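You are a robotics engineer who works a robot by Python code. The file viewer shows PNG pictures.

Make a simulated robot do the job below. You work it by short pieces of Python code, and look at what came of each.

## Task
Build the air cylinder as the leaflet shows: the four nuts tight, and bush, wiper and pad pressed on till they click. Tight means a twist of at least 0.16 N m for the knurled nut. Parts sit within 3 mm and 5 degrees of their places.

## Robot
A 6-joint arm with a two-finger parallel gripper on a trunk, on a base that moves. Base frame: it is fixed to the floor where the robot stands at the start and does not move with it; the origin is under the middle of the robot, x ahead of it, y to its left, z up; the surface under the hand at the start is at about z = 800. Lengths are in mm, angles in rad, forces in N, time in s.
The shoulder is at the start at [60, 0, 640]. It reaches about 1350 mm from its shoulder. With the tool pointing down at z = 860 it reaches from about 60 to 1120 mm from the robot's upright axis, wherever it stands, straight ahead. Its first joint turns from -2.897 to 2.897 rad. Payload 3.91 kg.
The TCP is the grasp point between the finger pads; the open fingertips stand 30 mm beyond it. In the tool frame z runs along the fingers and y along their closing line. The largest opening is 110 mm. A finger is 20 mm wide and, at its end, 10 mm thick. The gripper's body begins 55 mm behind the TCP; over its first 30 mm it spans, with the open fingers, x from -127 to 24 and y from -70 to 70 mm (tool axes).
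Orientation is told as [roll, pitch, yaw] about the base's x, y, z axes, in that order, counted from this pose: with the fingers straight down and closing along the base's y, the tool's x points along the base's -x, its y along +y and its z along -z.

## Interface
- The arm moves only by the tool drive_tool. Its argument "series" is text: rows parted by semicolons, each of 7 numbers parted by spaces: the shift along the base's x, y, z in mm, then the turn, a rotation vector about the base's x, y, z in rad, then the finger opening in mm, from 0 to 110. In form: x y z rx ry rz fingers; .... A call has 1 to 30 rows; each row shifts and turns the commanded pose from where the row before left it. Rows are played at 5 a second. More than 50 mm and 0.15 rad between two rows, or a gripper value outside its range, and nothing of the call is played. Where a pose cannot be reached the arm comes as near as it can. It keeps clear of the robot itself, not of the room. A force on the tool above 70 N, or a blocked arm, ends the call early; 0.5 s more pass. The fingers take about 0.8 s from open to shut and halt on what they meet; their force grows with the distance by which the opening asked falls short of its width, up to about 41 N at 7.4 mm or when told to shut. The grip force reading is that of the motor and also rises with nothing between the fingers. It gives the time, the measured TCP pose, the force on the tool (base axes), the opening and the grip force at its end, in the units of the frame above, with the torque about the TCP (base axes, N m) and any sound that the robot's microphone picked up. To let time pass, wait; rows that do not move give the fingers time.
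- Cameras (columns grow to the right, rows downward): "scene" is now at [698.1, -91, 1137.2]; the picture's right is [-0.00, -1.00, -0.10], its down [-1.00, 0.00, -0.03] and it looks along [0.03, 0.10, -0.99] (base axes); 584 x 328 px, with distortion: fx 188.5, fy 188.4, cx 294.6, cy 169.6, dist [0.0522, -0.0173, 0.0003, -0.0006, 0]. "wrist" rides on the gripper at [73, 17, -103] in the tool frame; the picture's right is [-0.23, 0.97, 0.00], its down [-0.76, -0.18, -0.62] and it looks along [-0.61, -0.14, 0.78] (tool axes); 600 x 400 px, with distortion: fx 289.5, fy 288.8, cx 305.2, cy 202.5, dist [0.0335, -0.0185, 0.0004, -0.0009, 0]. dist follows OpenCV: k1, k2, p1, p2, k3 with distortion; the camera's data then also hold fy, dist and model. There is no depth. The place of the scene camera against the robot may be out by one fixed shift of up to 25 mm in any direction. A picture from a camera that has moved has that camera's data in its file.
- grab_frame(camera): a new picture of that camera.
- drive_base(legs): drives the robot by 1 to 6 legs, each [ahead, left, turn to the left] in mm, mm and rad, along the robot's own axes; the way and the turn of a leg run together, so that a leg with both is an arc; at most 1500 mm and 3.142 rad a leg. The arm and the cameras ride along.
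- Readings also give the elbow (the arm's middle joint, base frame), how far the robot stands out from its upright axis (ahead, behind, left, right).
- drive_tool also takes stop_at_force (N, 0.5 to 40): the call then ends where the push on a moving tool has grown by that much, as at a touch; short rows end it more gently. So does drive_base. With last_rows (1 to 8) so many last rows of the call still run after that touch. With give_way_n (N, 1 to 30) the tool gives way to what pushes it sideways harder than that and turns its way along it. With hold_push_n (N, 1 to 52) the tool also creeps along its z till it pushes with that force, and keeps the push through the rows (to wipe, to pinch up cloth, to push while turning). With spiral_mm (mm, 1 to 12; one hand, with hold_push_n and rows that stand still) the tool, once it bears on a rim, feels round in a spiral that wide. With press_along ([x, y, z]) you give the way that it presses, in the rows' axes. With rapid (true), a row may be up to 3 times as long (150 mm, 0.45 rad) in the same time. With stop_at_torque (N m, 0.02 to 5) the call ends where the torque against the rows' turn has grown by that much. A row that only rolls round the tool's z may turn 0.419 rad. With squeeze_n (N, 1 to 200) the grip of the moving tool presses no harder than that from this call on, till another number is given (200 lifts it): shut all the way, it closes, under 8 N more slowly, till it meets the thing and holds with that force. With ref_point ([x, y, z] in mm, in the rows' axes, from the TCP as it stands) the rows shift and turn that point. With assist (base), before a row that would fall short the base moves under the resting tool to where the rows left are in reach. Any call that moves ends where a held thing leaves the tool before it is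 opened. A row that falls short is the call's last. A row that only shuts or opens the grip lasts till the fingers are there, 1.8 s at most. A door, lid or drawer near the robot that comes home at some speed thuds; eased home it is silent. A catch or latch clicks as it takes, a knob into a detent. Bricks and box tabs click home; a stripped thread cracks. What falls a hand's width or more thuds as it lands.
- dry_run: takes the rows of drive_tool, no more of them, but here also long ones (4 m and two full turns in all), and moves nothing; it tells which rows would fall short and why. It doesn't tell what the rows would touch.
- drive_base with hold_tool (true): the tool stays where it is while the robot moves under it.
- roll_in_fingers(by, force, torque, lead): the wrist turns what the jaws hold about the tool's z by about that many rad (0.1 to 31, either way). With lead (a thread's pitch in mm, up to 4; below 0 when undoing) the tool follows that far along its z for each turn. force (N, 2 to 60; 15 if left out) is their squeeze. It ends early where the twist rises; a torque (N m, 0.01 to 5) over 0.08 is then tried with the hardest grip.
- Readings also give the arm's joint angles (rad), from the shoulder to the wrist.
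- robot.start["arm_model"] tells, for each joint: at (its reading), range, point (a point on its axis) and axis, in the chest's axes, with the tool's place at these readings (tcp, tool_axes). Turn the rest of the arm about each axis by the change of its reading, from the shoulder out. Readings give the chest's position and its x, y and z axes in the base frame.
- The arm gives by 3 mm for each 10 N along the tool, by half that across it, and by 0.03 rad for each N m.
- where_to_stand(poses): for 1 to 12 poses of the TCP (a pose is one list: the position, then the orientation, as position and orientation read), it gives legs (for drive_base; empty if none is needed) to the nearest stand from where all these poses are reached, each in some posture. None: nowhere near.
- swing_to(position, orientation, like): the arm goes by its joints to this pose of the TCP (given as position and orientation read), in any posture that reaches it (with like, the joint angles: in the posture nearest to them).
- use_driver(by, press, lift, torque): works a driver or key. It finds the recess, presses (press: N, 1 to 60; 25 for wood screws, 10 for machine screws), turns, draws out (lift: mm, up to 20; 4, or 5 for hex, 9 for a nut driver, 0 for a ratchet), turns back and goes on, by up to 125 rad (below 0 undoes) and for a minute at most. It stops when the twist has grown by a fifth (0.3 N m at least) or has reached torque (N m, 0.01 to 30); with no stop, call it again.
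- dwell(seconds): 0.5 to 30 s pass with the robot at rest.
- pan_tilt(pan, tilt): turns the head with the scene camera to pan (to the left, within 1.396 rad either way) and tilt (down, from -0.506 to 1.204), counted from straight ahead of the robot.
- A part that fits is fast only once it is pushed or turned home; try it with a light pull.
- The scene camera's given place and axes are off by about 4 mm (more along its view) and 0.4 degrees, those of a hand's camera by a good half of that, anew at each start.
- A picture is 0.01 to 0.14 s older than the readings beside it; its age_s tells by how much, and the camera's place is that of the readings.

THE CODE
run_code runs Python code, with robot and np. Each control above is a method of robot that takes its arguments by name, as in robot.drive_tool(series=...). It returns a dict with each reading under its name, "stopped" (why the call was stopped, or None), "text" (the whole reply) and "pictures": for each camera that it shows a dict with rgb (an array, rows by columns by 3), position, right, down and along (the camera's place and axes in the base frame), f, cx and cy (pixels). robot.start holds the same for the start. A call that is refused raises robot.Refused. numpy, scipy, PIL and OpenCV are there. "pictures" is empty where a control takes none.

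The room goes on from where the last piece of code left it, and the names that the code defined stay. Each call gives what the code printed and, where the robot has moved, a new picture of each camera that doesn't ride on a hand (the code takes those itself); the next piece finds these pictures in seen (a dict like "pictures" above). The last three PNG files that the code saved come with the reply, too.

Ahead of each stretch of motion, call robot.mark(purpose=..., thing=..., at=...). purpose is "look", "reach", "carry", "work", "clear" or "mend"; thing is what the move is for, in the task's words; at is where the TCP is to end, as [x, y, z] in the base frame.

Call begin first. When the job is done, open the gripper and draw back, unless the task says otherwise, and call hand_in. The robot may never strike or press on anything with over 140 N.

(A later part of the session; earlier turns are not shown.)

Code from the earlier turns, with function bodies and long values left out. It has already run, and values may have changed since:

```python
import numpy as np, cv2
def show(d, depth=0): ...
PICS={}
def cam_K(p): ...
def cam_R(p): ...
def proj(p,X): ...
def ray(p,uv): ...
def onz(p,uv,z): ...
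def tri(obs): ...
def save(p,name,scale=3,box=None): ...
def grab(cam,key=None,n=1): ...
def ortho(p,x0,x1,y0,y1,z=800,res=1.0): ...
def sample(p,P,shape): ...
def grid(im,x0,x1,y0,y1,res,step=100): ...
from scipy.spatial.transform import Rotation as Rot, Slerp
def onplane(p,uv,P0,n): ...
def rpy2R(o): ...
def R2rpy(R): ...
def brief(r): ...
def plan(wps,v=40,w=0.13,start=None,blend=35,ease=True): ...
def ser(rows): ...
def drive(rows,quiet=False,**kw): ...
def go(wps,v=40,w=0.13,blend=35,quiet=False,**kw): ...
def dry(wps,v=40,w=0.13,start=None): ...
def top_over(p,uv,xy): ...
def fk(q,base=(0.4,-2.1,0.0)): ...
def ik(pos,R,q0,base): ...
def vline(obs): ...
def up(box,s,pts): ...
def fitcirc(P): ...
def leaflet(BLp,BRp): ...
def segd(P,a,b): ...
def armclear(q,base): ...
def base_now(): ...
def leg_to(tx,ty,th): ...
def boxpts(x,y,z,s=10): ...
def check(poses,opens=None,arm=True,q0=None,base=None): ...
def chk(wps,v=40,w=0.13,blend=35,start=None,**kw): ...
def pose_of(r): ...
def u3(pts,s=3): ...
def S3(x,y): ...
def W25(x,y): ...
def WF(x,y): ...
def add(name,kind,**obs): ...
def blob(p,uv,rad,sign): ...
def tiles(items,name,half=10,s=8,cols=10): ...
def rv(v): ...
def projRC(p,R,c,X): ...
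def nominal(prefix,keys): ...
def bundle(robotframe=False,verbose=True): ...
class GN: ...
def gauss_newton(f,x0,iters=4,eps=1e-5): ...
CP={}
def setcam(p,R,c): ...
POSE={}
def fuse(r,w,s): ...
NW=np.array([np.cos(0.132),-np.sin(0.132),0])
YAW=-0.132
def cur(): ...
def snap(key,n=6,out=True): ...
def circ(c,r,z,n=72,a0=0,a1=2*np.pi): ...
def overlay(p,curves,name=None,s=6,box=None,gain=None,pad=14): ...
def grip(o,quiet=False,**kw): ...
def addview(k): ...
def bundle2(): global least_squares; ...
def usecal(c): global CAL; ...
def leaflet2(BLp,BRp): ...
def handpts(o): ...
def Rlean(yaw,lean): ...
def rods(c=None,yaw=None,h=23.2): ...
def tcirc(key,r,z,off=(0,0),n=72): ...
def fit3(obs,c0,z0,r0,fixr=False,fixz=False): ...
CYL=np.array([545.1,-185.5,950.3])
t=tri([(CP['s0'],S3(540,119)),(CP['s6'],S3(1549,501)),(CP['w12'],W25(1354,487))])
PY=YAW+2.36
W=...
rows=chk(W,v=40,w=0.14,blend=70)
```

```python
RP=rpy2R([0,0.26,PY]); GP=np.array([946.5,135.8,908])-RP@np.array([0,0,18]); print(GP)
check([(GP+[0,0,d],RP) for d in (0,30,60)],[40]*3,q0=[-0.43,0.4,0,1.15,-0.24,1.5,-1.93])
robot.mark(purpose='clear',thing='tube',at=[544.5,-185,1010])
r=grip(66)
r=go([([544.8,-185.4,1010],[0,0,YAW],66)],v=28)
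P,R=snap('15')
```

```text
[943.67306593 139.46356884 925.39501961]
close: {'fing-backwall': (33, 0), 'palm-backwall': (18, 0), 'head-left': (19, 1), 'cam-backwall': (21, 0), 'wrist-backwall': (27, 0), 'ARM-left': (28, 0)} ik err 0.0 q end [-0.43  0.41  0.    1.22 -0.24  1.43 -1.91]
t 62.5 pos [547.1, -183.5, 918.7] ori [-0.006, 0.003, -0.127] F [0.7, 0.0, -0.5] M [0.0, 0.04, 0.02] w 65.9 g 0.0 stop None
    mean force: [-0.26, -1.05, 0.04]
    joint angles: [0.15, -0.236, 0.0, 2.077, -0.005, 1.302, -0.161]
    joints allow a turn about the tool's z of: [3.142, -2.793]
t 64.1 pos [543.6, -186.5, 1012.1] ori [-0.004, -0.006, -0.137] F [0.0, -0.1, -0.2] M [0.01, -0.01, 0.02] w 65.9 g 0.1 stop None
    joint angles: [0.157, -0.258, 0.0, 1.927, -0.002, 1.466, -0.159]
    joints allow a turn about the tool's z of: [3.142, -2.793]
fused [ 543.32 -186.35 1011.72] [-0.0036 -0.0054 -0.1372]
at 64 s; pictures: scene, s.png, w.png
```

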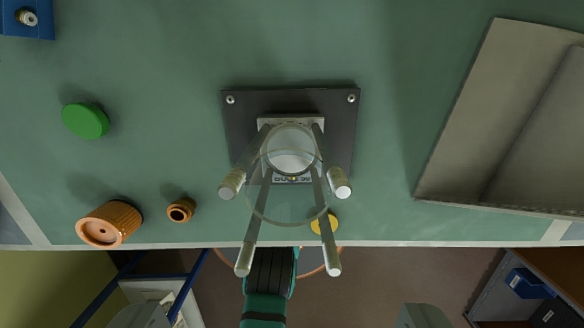

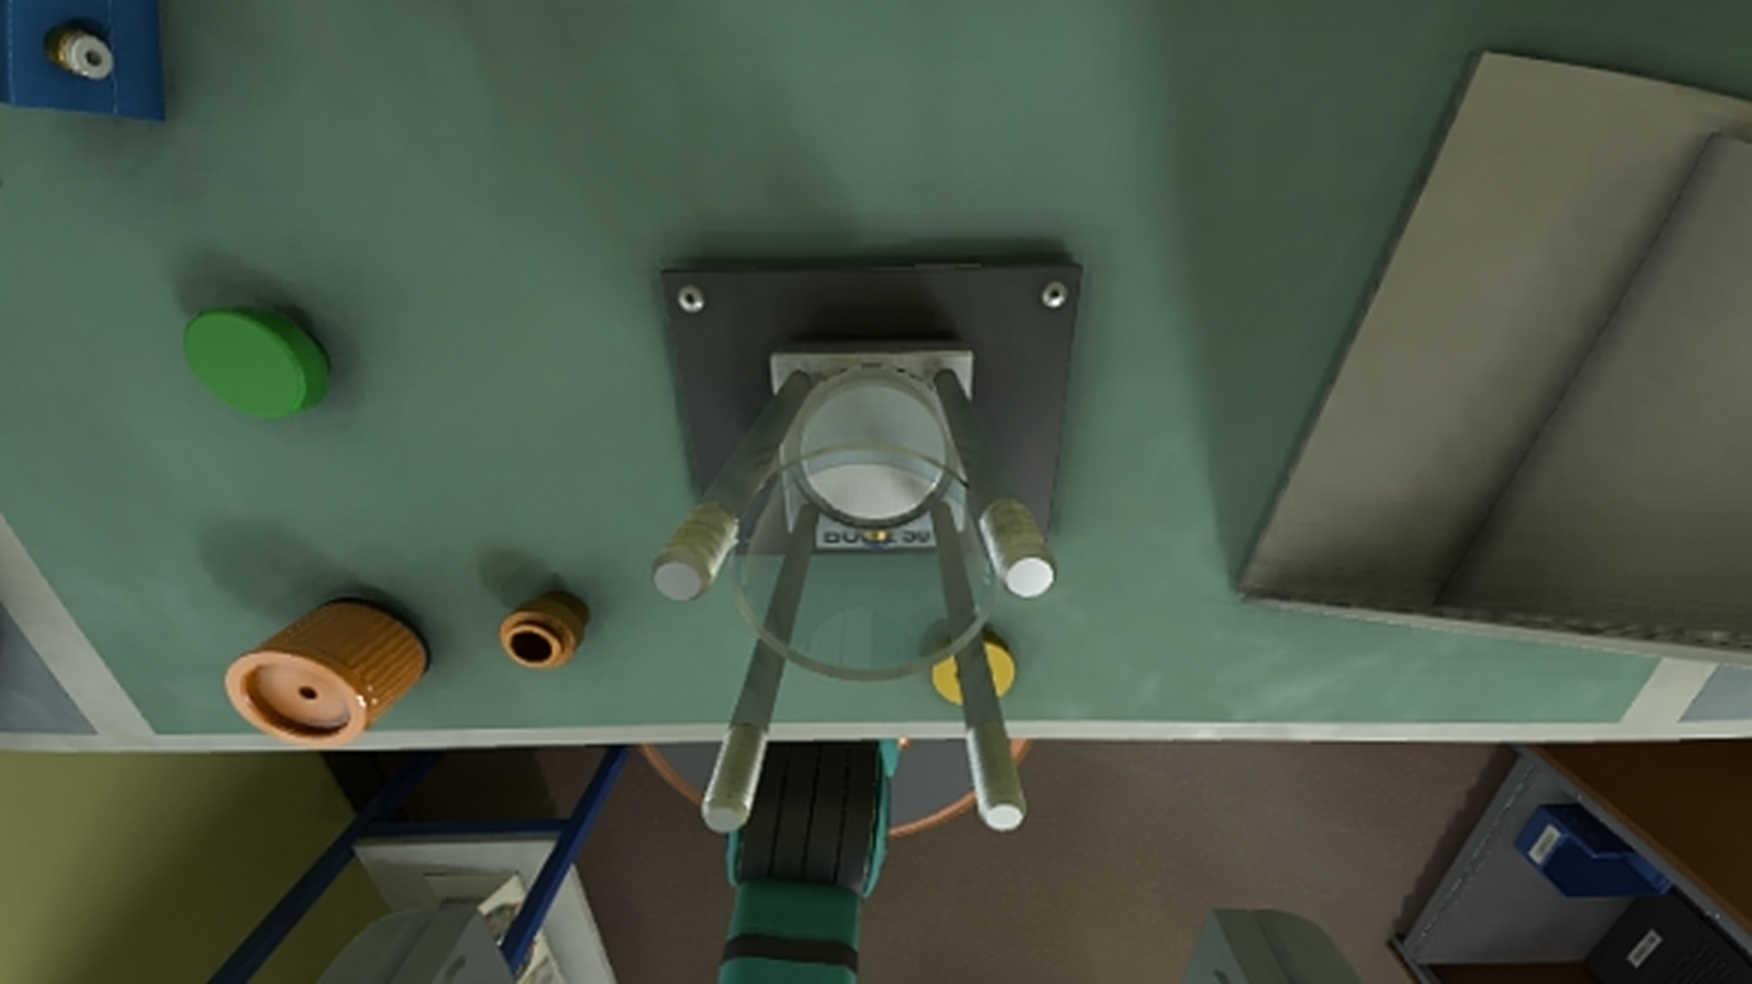

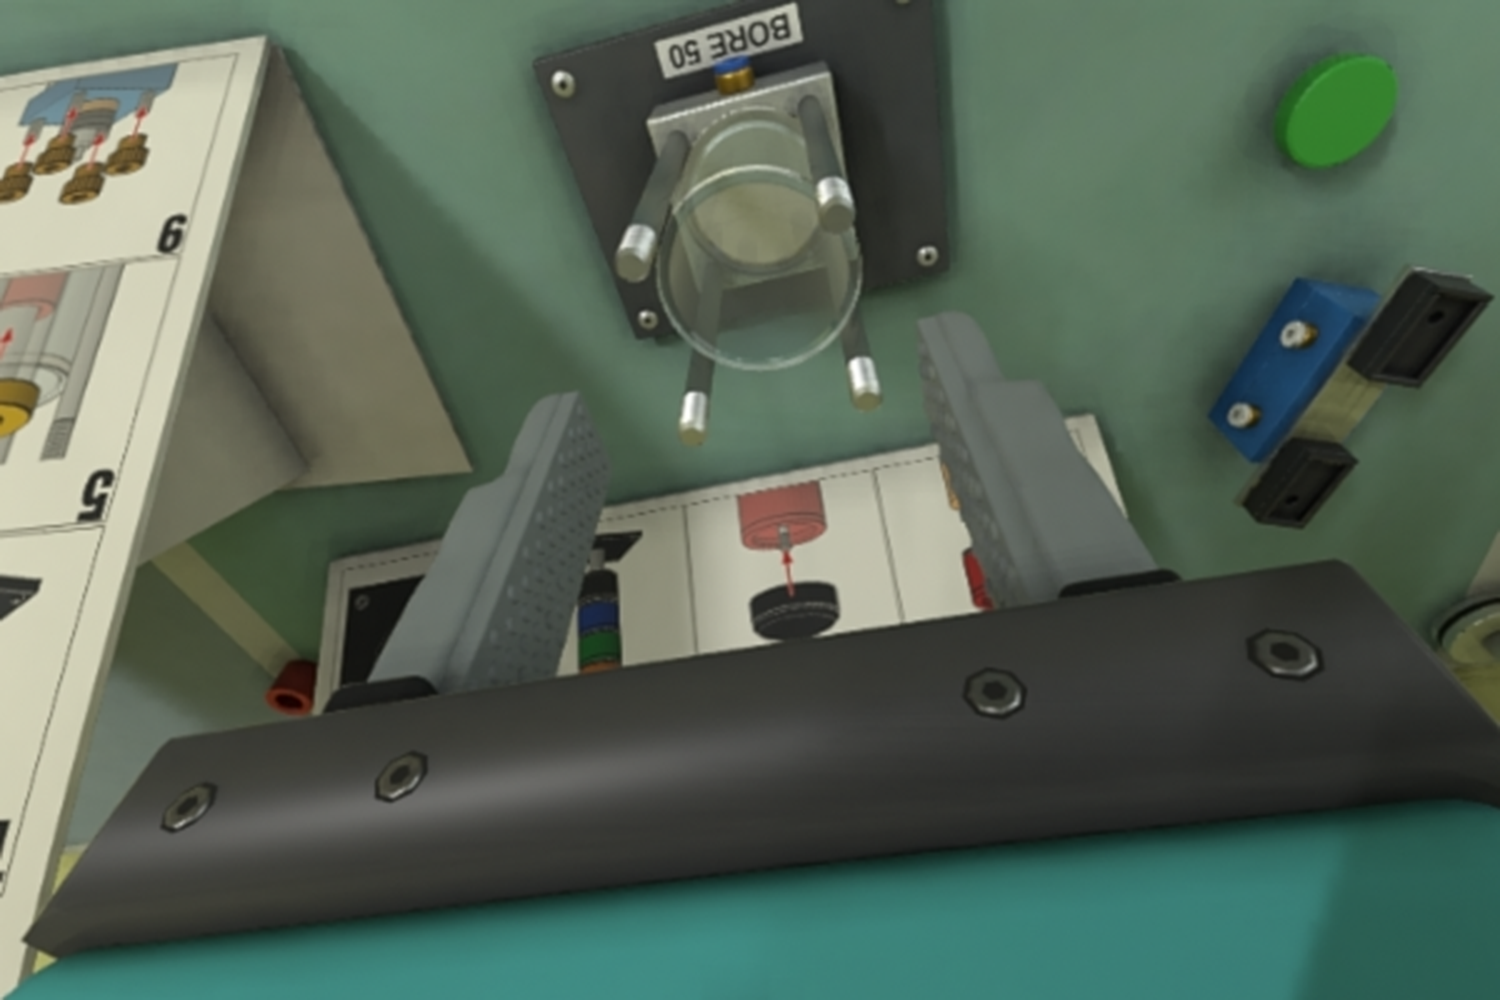

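```python
print('tube top',fit3([(CP['s15'],u3([[868,441],[865,681],[734,565],[770,647],[960,645],[800,458],[935,458]])),(CP['w15'],u3([[656,270],[863,265],[760,166],[765,370],[690,195],[700,345],[835,340]],2.5))],CYL,914,28))
W=[([600,-120,1100],[0,0.05,0.5],60),([760,0,1190],[0,0.2,1.7],50),([925,130,1160],[0,0.26,PY],45),([938,134,1010],[0,0.26,PY],45)]
rows=chk(W,v=40,w=0.14,blend=70)
```

```text
tube top (array([ 545.77, -186.  ,  912.64,   28.56]), 0.58)
25 rows
close: {'fing-backwall': (36, 24), 'palm-backwall': (23, 24), 'head-left': (26, 24), 'cam-backwall': (26, 24), 'wrist-backwall': (32, 24)} ik err 0.0 q end [-0.42  0.4   0.    1.19 -0.24  1.46 -1.93]
at 64 s; pictures: none, as the robot has not moved
```

```python
robot.mark(purpose='reach',thing='piston rod',at=[938,134,1010])
r=go(W,v=40,w=0.14,blend=70)
def ahead(r):
    x,y,h=r['robot x, y, heading']; a=(np.array(r['position'][:2])-[x,y])@[np.cos(h),np.sin(h)]; print('stands out',r['stands out'],'beyond tcp',round(r['stands out'][0]-a,1))
ahead(r)
P,R=snap('16')
```

```text
t 70.3 pos [935.4, 132.3, 1007.6] ori [0.009, 0.262, 2.233] F [-1.1, -0.5, -0.5] M [-0.03, -0.02, 0.01] w 45.0 g 0.0 stop None
    joint angles: [-0.426, 0.387, 0.0, 1.197, -0.248, 1.468, -1.93]
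    joints allow a turn about the tool's z of: [4.887, -1.047]
stands out [889.0, 305.0, 418.0, 305.0] beyond tcp 48.7
fused [ 935.57  132.43 1007.63] [0.0089 0.2613 2.2325]
at 70 s; pictures: scene, s.png, w.png
```

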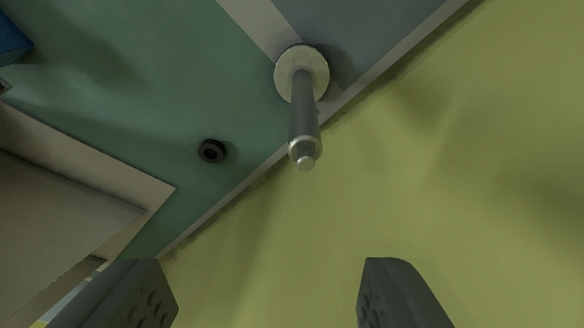

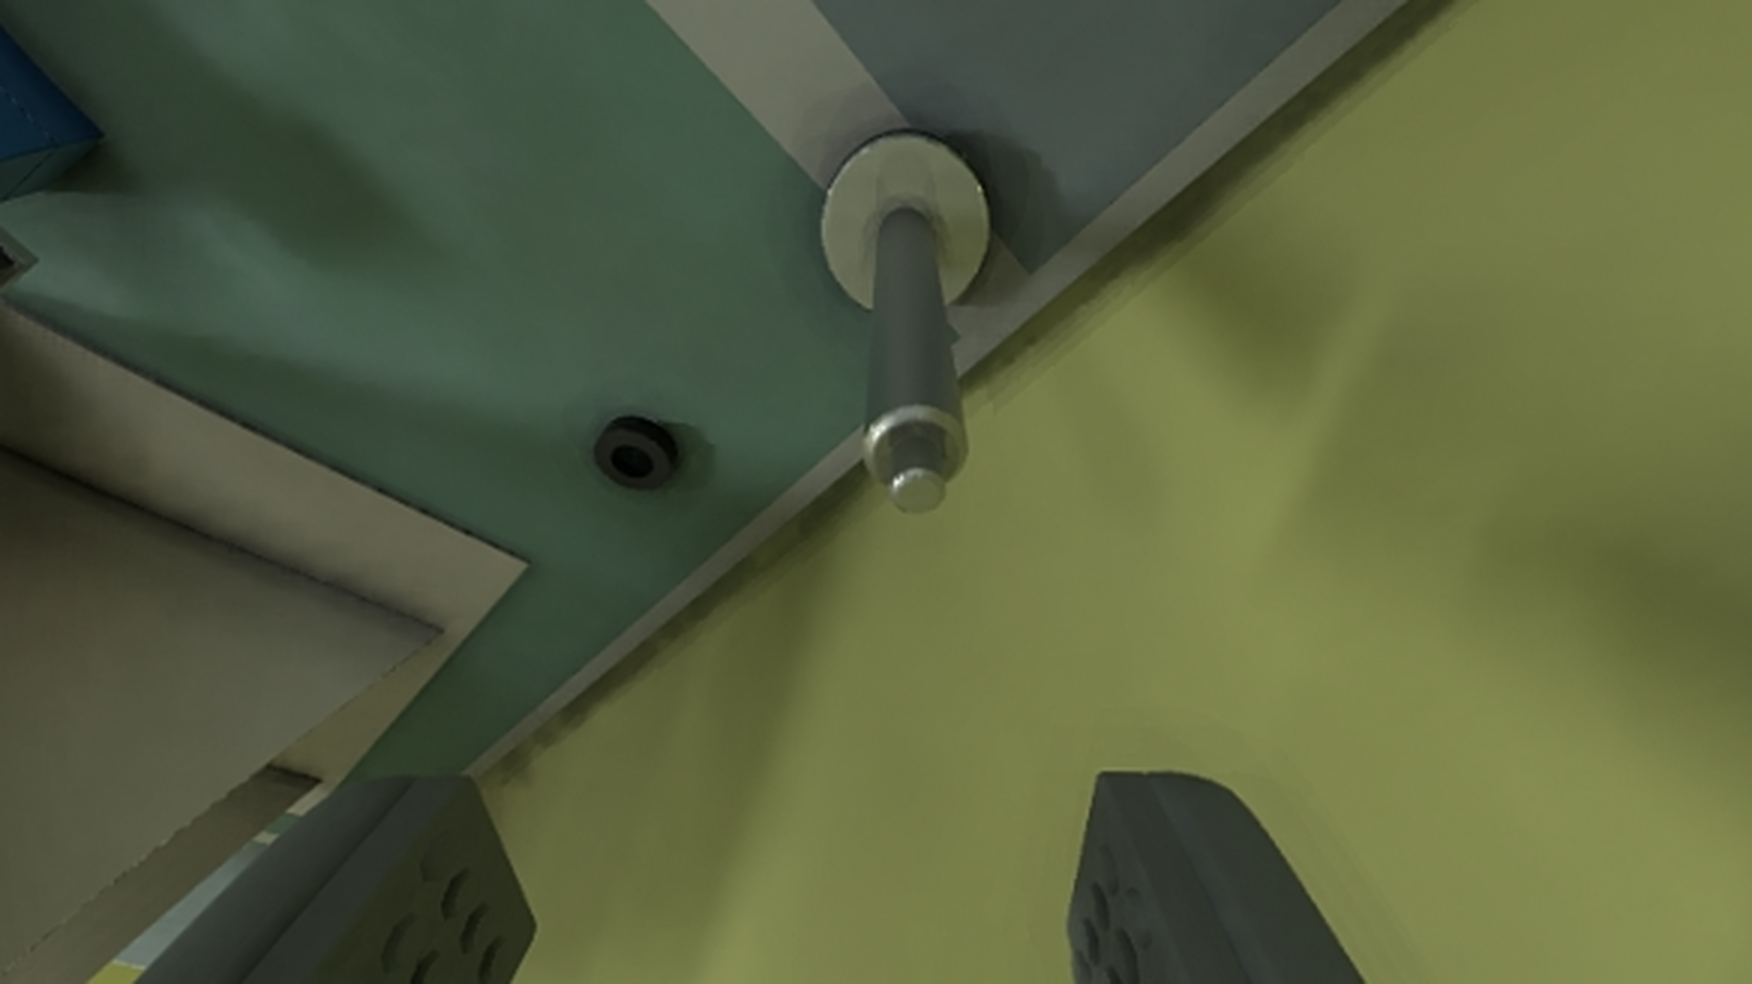

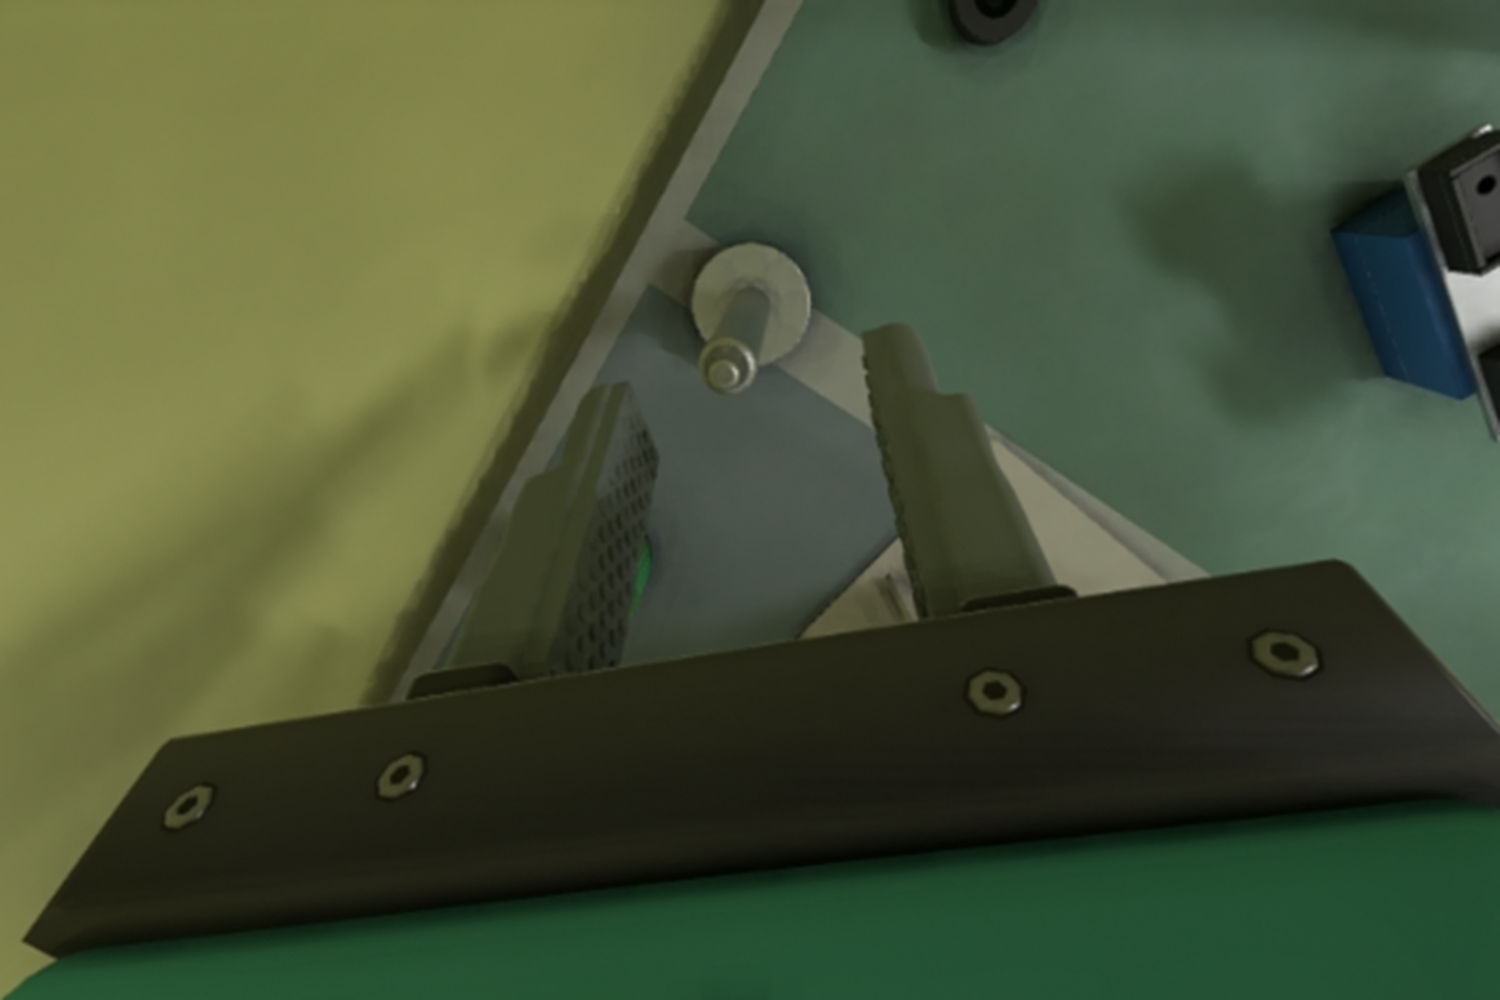

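```python
print('tip',tri([(CP['s16'],S3(918,492)),(CP['w16'],W25(724,373))]))
print('shoulder',fit3([(CP['s16'],u3([[915,405],[863,447],[968,447]])),(CP['w16'],u3([[698,366],[757,366],[728,337],[727,394]],2.5))],[946,136],920,8))
print('piston top',fit3([(CP['s16'],u3([[905,134],[822,222],[989,220],[850,290],[960,290]])),(CP['w16'],u3([[691,303],[811,303],[752,243],[785,356]],2.5))],[946,136],816,24))
print('edge u',onz(CP['s16'],u3([[1408,0],[700,566]]),800)@NW)
print('wiper',tri([(CP['s16'],S3(632,459)),(CP['w16'],W25(993,-2)),(CP['w12'],W25(1159,494))]))
save(PICS['s16'],'a.png',12,(190,120,240,180))
```

```text
tip (array([947.20377869, 135.48635813, 935.14466805]), [0.09, 0.09])
shoulder (array([946.99, 135.66, 925.79,   7.93]), 0.09)
piston top (array([946.92, 136.23, 813.19,  24.59]), 0.32)
edge u [974.16223667 962.66339265]
wiper (array([913.43881484,   1.893637  , 807.46955493]), [1.26, 1.59, 0.73])
at 70 s; pictures: a.png
```

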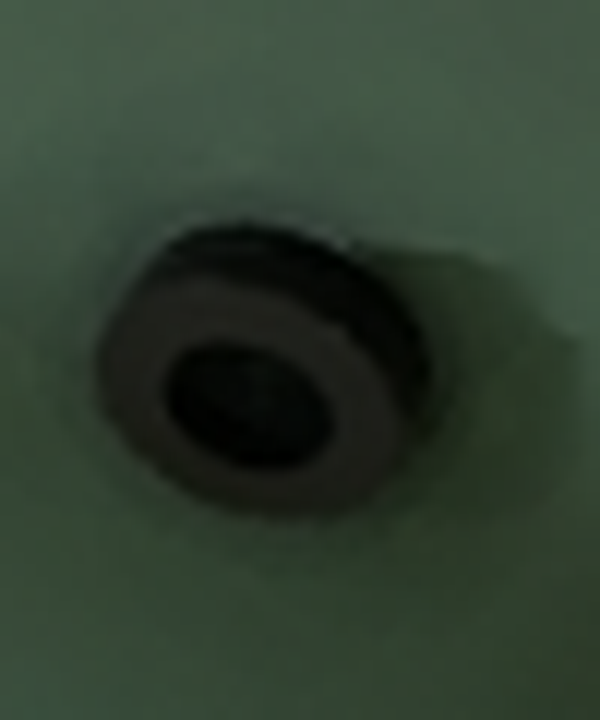

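```python
LOG=[]; CMD={'p':None}
_drive=drive
def drive(rows,quiet=False,**kw):
    if CMD['p'] is None: CMD['p'],CMD['R']=cur()
    r=_drive(rows,quiet,**kw)
    if r['stopped'] or any(k in kw for k in ('hold_push_n','give_way_n')): CMD['p']=None
    else:
        for w in rows: CMD['p']=CMD['p']+np.array(w[:3]); CMD['R']=rv(w[3:6])@CMD['R']
        P,R=pose_of(r); e=P-CMD['p']; er=Rot.from_matrix(R@CMD['R'].T).as_rotvec(); LOG.append((CMD['p'].copy(),e,er))
        if not quiet: print('    actual-cmd',e.round(1),er.round(4))
    return r
GP=np.array([947.1,135.6,912])-RP@np.array([0,0,18]); print(GP)
robot.mark(purpose='reach',thing='piston rod',at=GP.round(1).tolist())
r=go([(GP+[0,0,45],RP,40),(GP,RP,34)],v=20,blend=15)
P,R=snap('17'); print('rod in tool',R.T@(np.array([947.1,135.6,912])-P)); ahead(r)
```

```text
[944.27306593 139.26356884 929.39501961]
t 72.3 pos [944.7, 140.7, 931.9] ori [-0.001, 0.263, 2.227] F [-1.4, -1.0, -0.4] M [0.01, 0.04, 0.01] w 33.8 g 0.0 stop None
    joint angles: [-0.431, 0.407, 0.0, 1.309, -0.251, 1.332, -1.888]
    joints allow a turn about the tool's z of: [4.887, -1.047]
    actual-cmd [0.4 1.4 2.5] [-0.0018 -0.0026 -0.0007]
fused [945.75 140.54 931.09] [-2.0000e-03  2.6190e-01  2.2275e+00]
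rod in tool [-0.3668698   1.98576368 19.66508018]
stands out [898.0, 305.0, 427.0, 305.0] beyond tcp 49.7
at 72 s; pictures: scene, s.png, w.png
```

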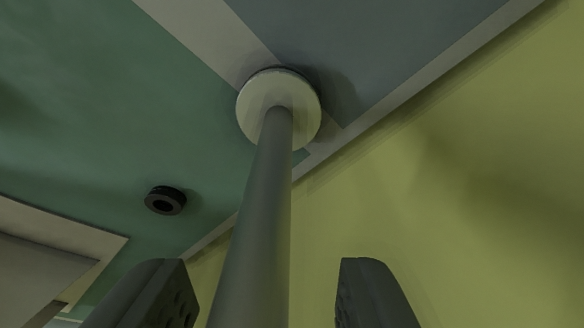

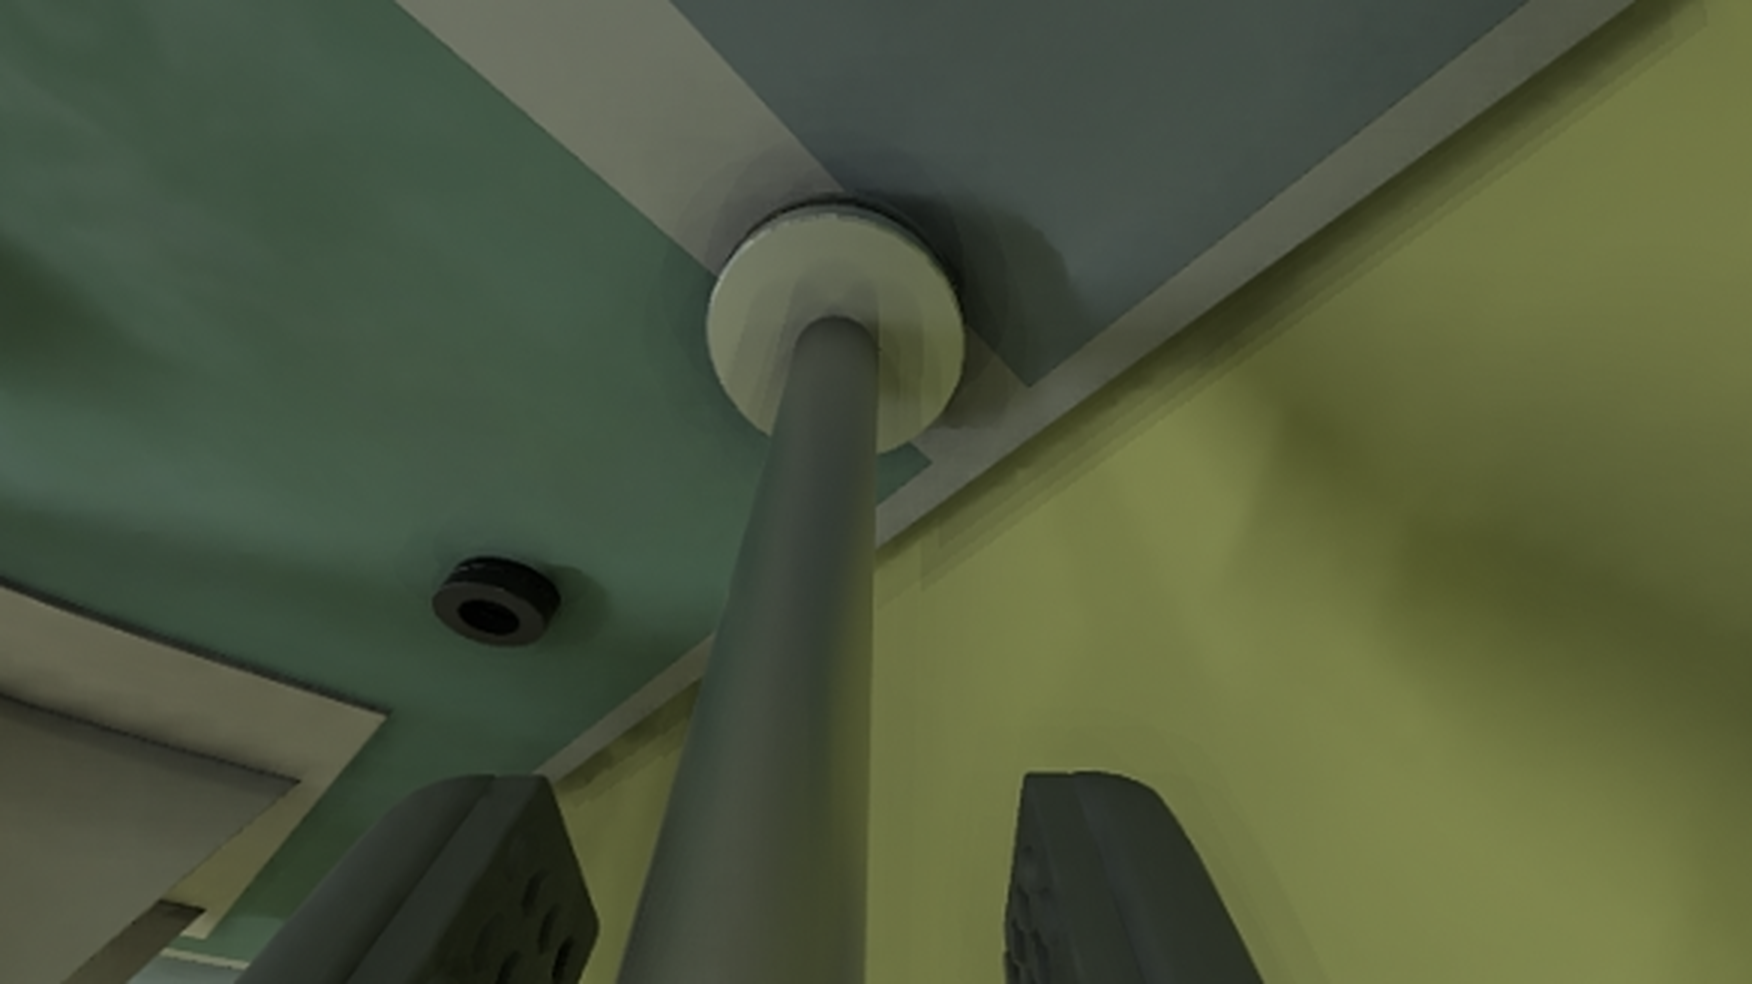

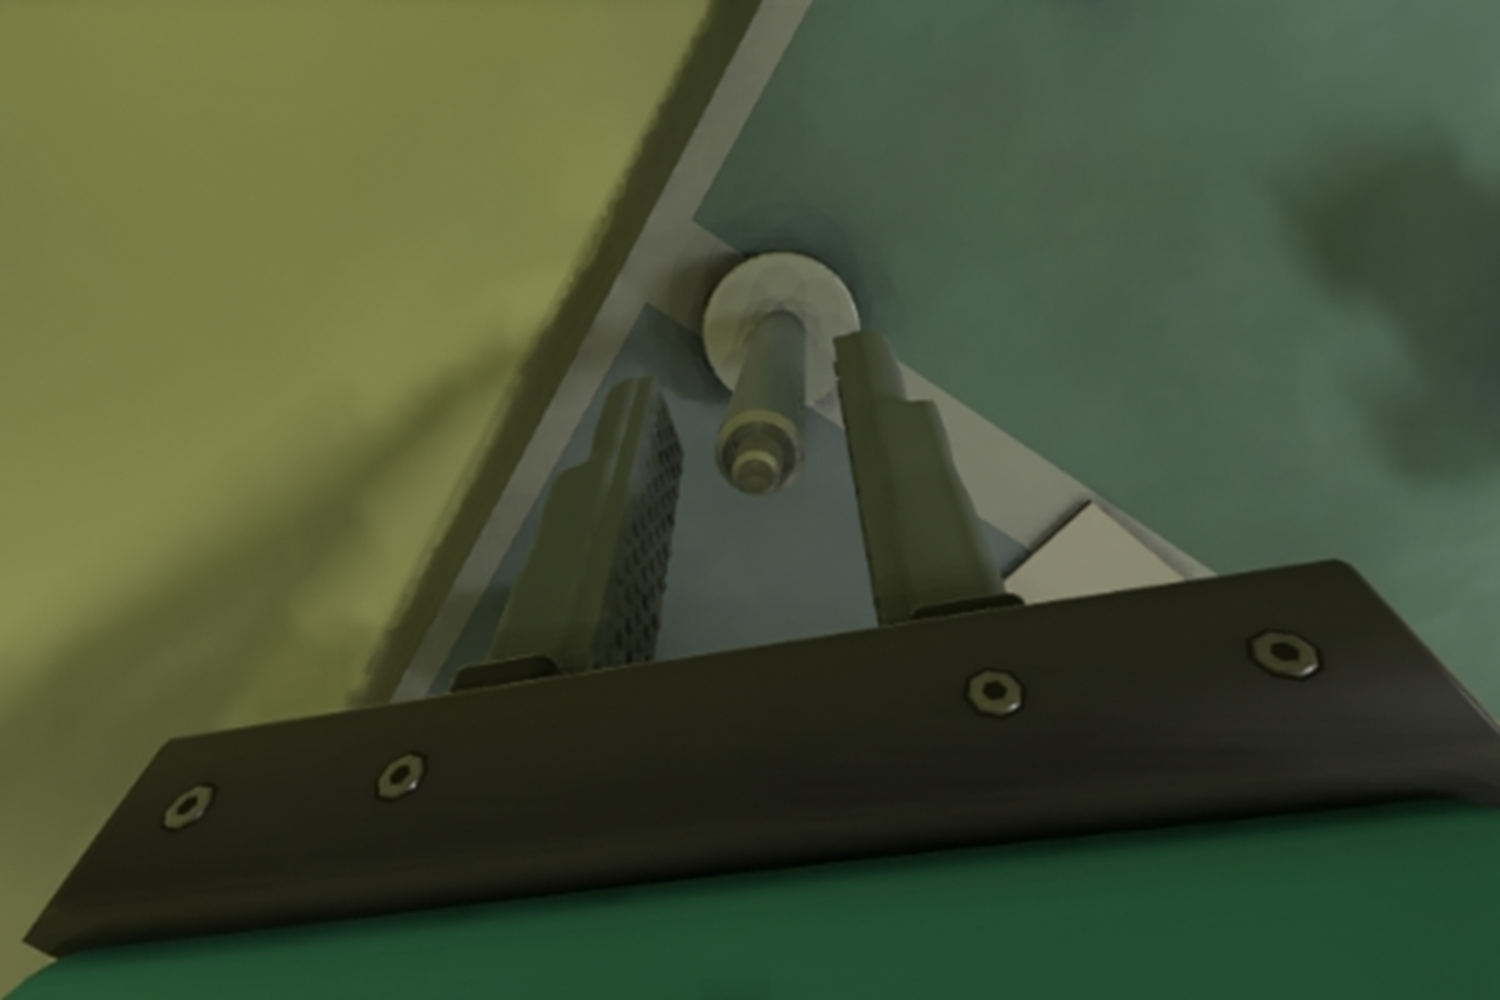

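```python
d=R[:,1]*1.6+np.array([0,0,-1.5])
r=drive([list(d)+[0,0,0,28],[0,0,0,0,0,0,0]],squeeze_n=200)
P,R=snap('18')
c,_=fit3([(CP['s18'],np.zeros((0,2)))] if False else [(CP['s17'],u3([[835,205],[707,325],[965,335],[745,415],[925,432]])),(CP['w17'],u3([[780,252],[702,325],[858,318],[720,385]],2.5))],[947,136],813,24.6); print(c)
```

```text
t 73.0 pos [944.1, 139.3, 929.6] ori [-0.003, 0.263, 2.227] F [-0.3, 0.3, 1.6] M [0.01, -0.04, 0.0] w 15.6 g 41.1 stop None
    joint angles: [-0.429, 0.403, 0.0, 1.316, -0.251, 1.326, -1.888]
    joints allow a turn about the tool's z of: [4.887, -1.047]
    actual-cmd [1.1 1.  1.7] [-0.0006 -0.0041 -0.0002]
fused [944.72 139.45 929.73] [-0.0029  0.2623  2.2273]
[946.73 136.68 817.23  24.67]
at 73 s; pictures: scene, s.png, w.png
```

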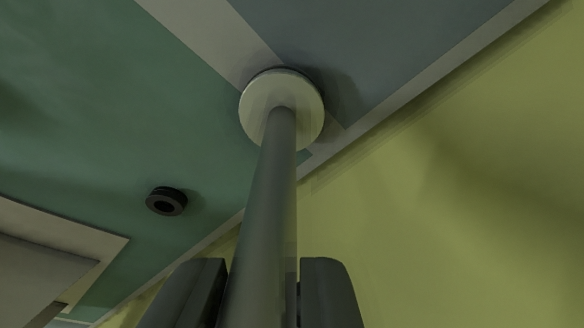

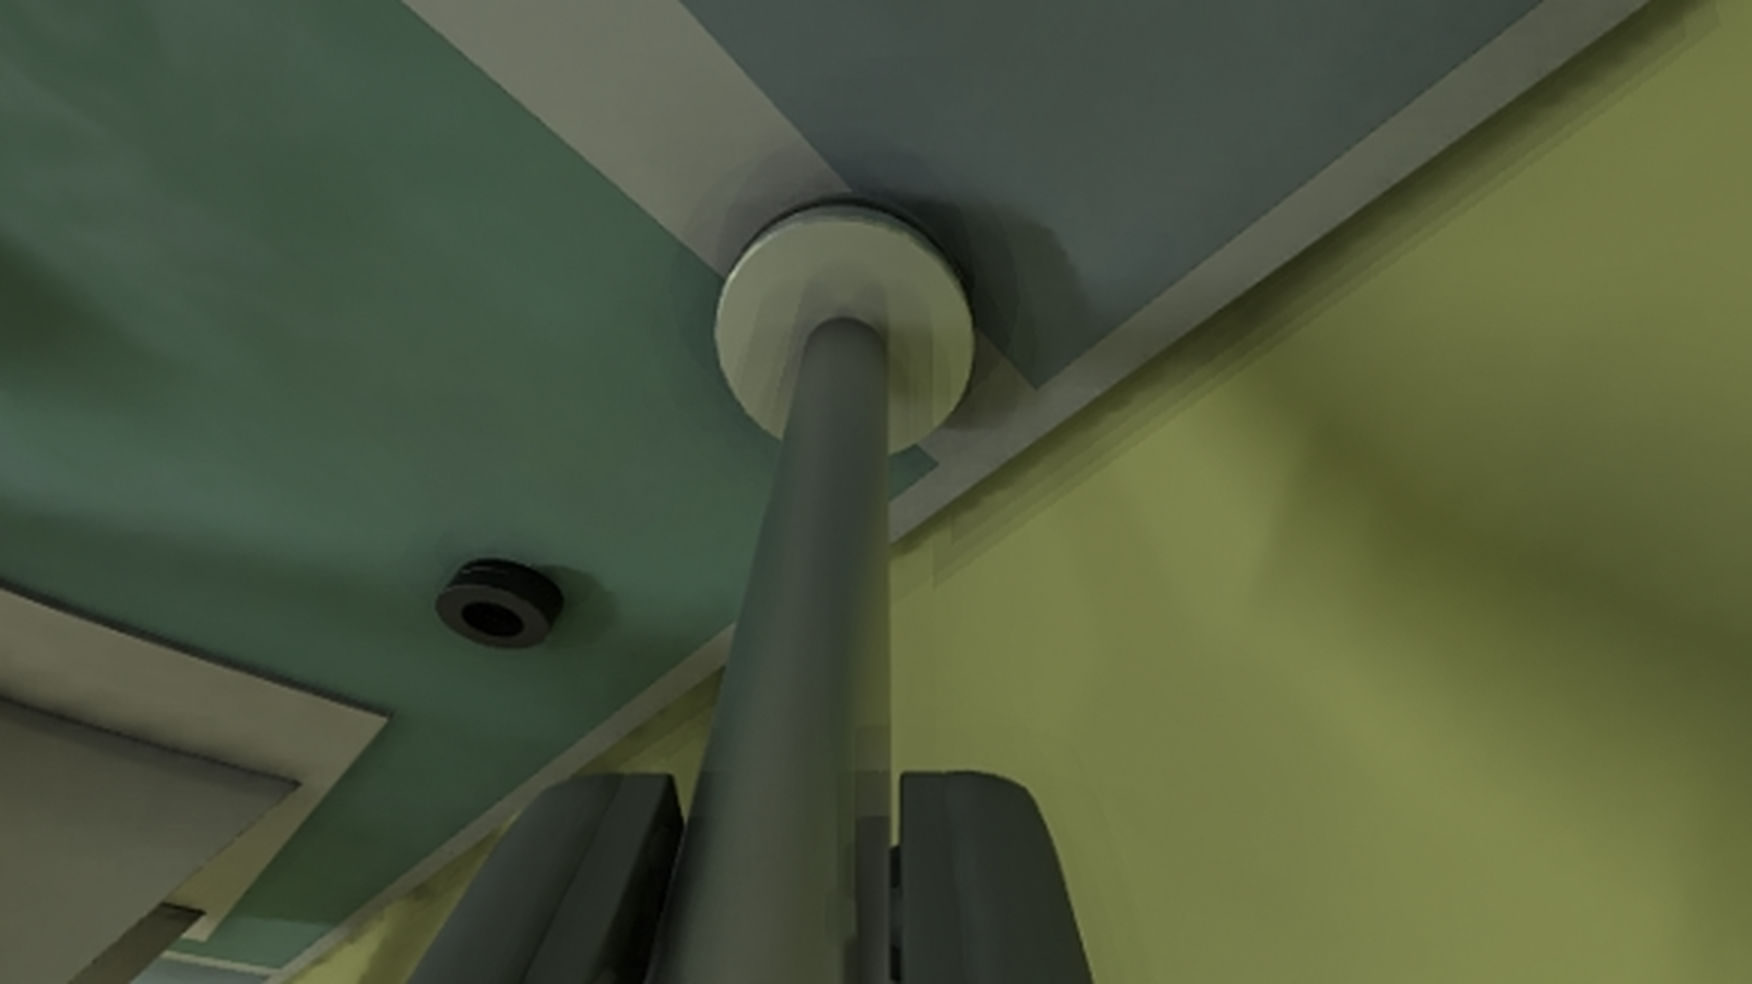

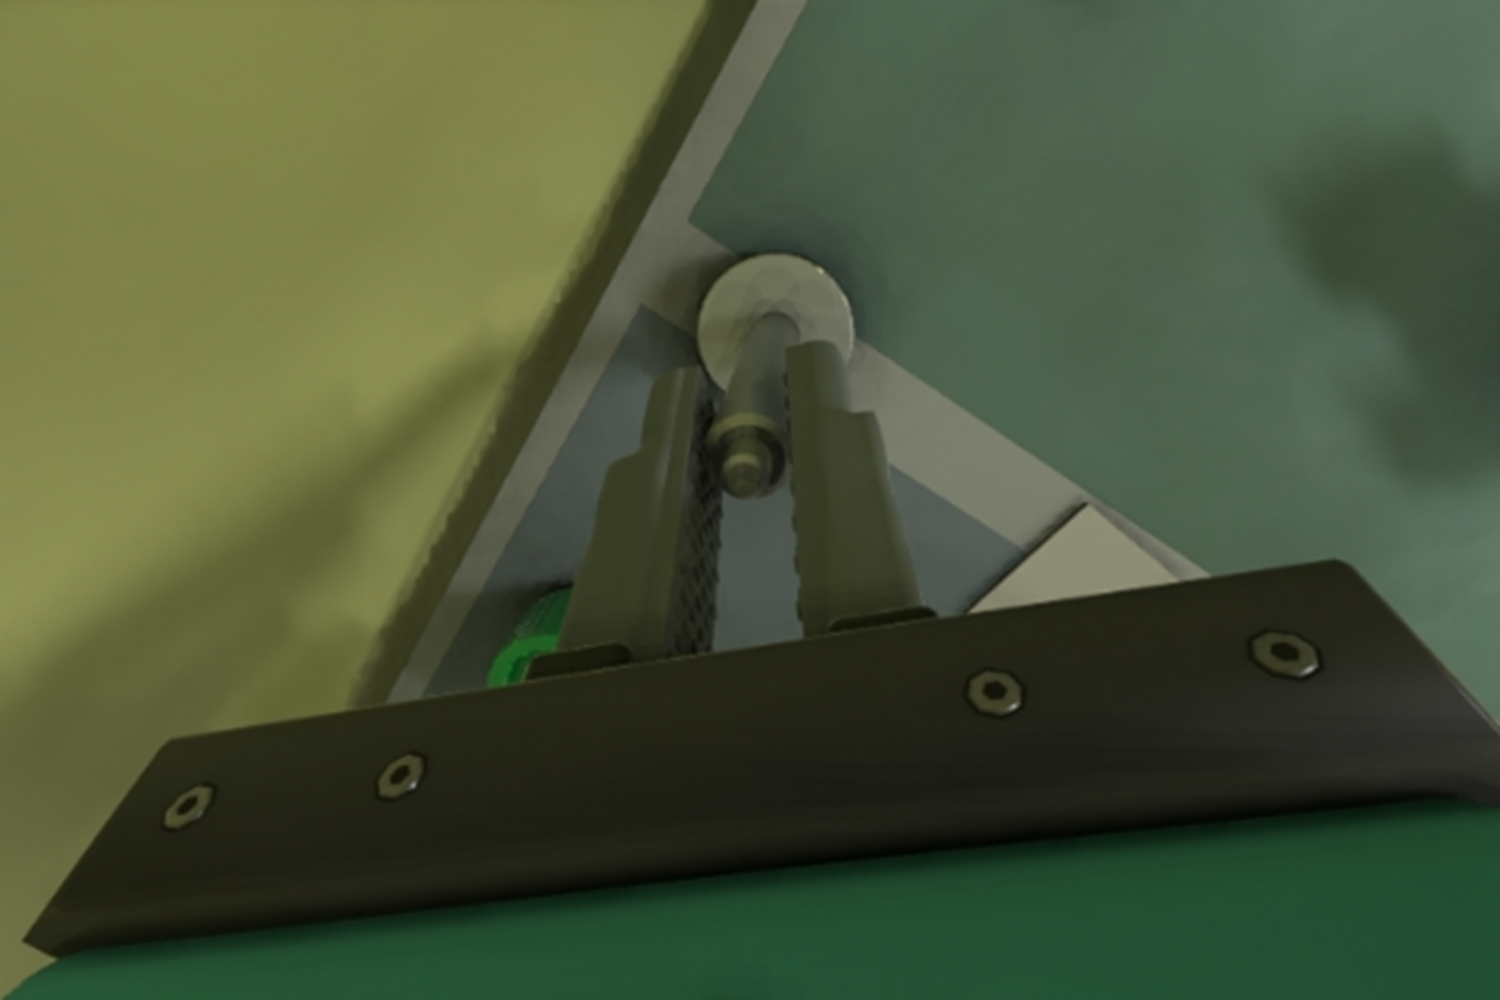

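```python
P18,R18,_=POSE['18']; PB=R18.T@(np.array([947.0,135.9,800])-P18); print(PB)
def Rz(a): return rv([0,0,a])
RPL=Rz(np.pi/2+YAW-R2rpy(R18)[2])@R18
HP=np.array([CYL[0],CYL[1],958])-RPL@PB; print(HP)
W=[([938,131,1000],R18),([925,115,1135],R18),([770,10,1150],Rz(-0.4)@R18),(HP+[15,10,50],RPL),(HP,RPL)]
rows=chk(W,v=36,blend=50); print(robot.dry_run(series=ser(rows))['text'])
```

```text
[-29.57733063   0.7221087  126.38522685]
[ 546.00815386 -181.37747688 1087.73336331]
23 rows
close: {'fing-backwall': (46, 0), 'palm-backwall': (18, 0), 'head-left': (16, 0), 'cam-backwall': (21, 0), 'wrist-backwall': (27, 0), 'ARM-left': (40, 0)} ik err 0.0 q end [ 0.03 -0.26  0.    1.8  -0.26  1.58 -1.61]
every row is in reach
at 73 s; pictures: scene
```

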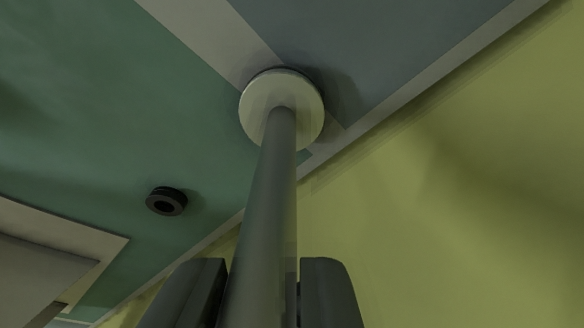

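```python
robot.mark(purpose='carry',thing='piston rod',at=HP.round(1).tolist())
r=go(W,v=36,blend=50)
P,R=snap('19')
```

```text
t 78.7 pos [545.2, -182.6, 1088.0] ori [-0.007, 0.259, 1.439] F [0.3, 0.1, -3.2] M [0.05, 0.02, 0.01] w 15.6 g 40.7 stop None
    joint angles: [0.031, -0.262, 0.0, 1.801, -0.258, 1.581, -1.616]
    joints allow a turn about the tool's z of: [4.538, -1.396]
    actual-cmd [ 0.9 -0.1  2.1] [ 0.0001 -0.0068  0.0013]
fused [ 545.1  -182.61 1087.61] [-0.0072  0.2588  1.4386]
at 79 s; pictures: scene, s.png, w.png
```

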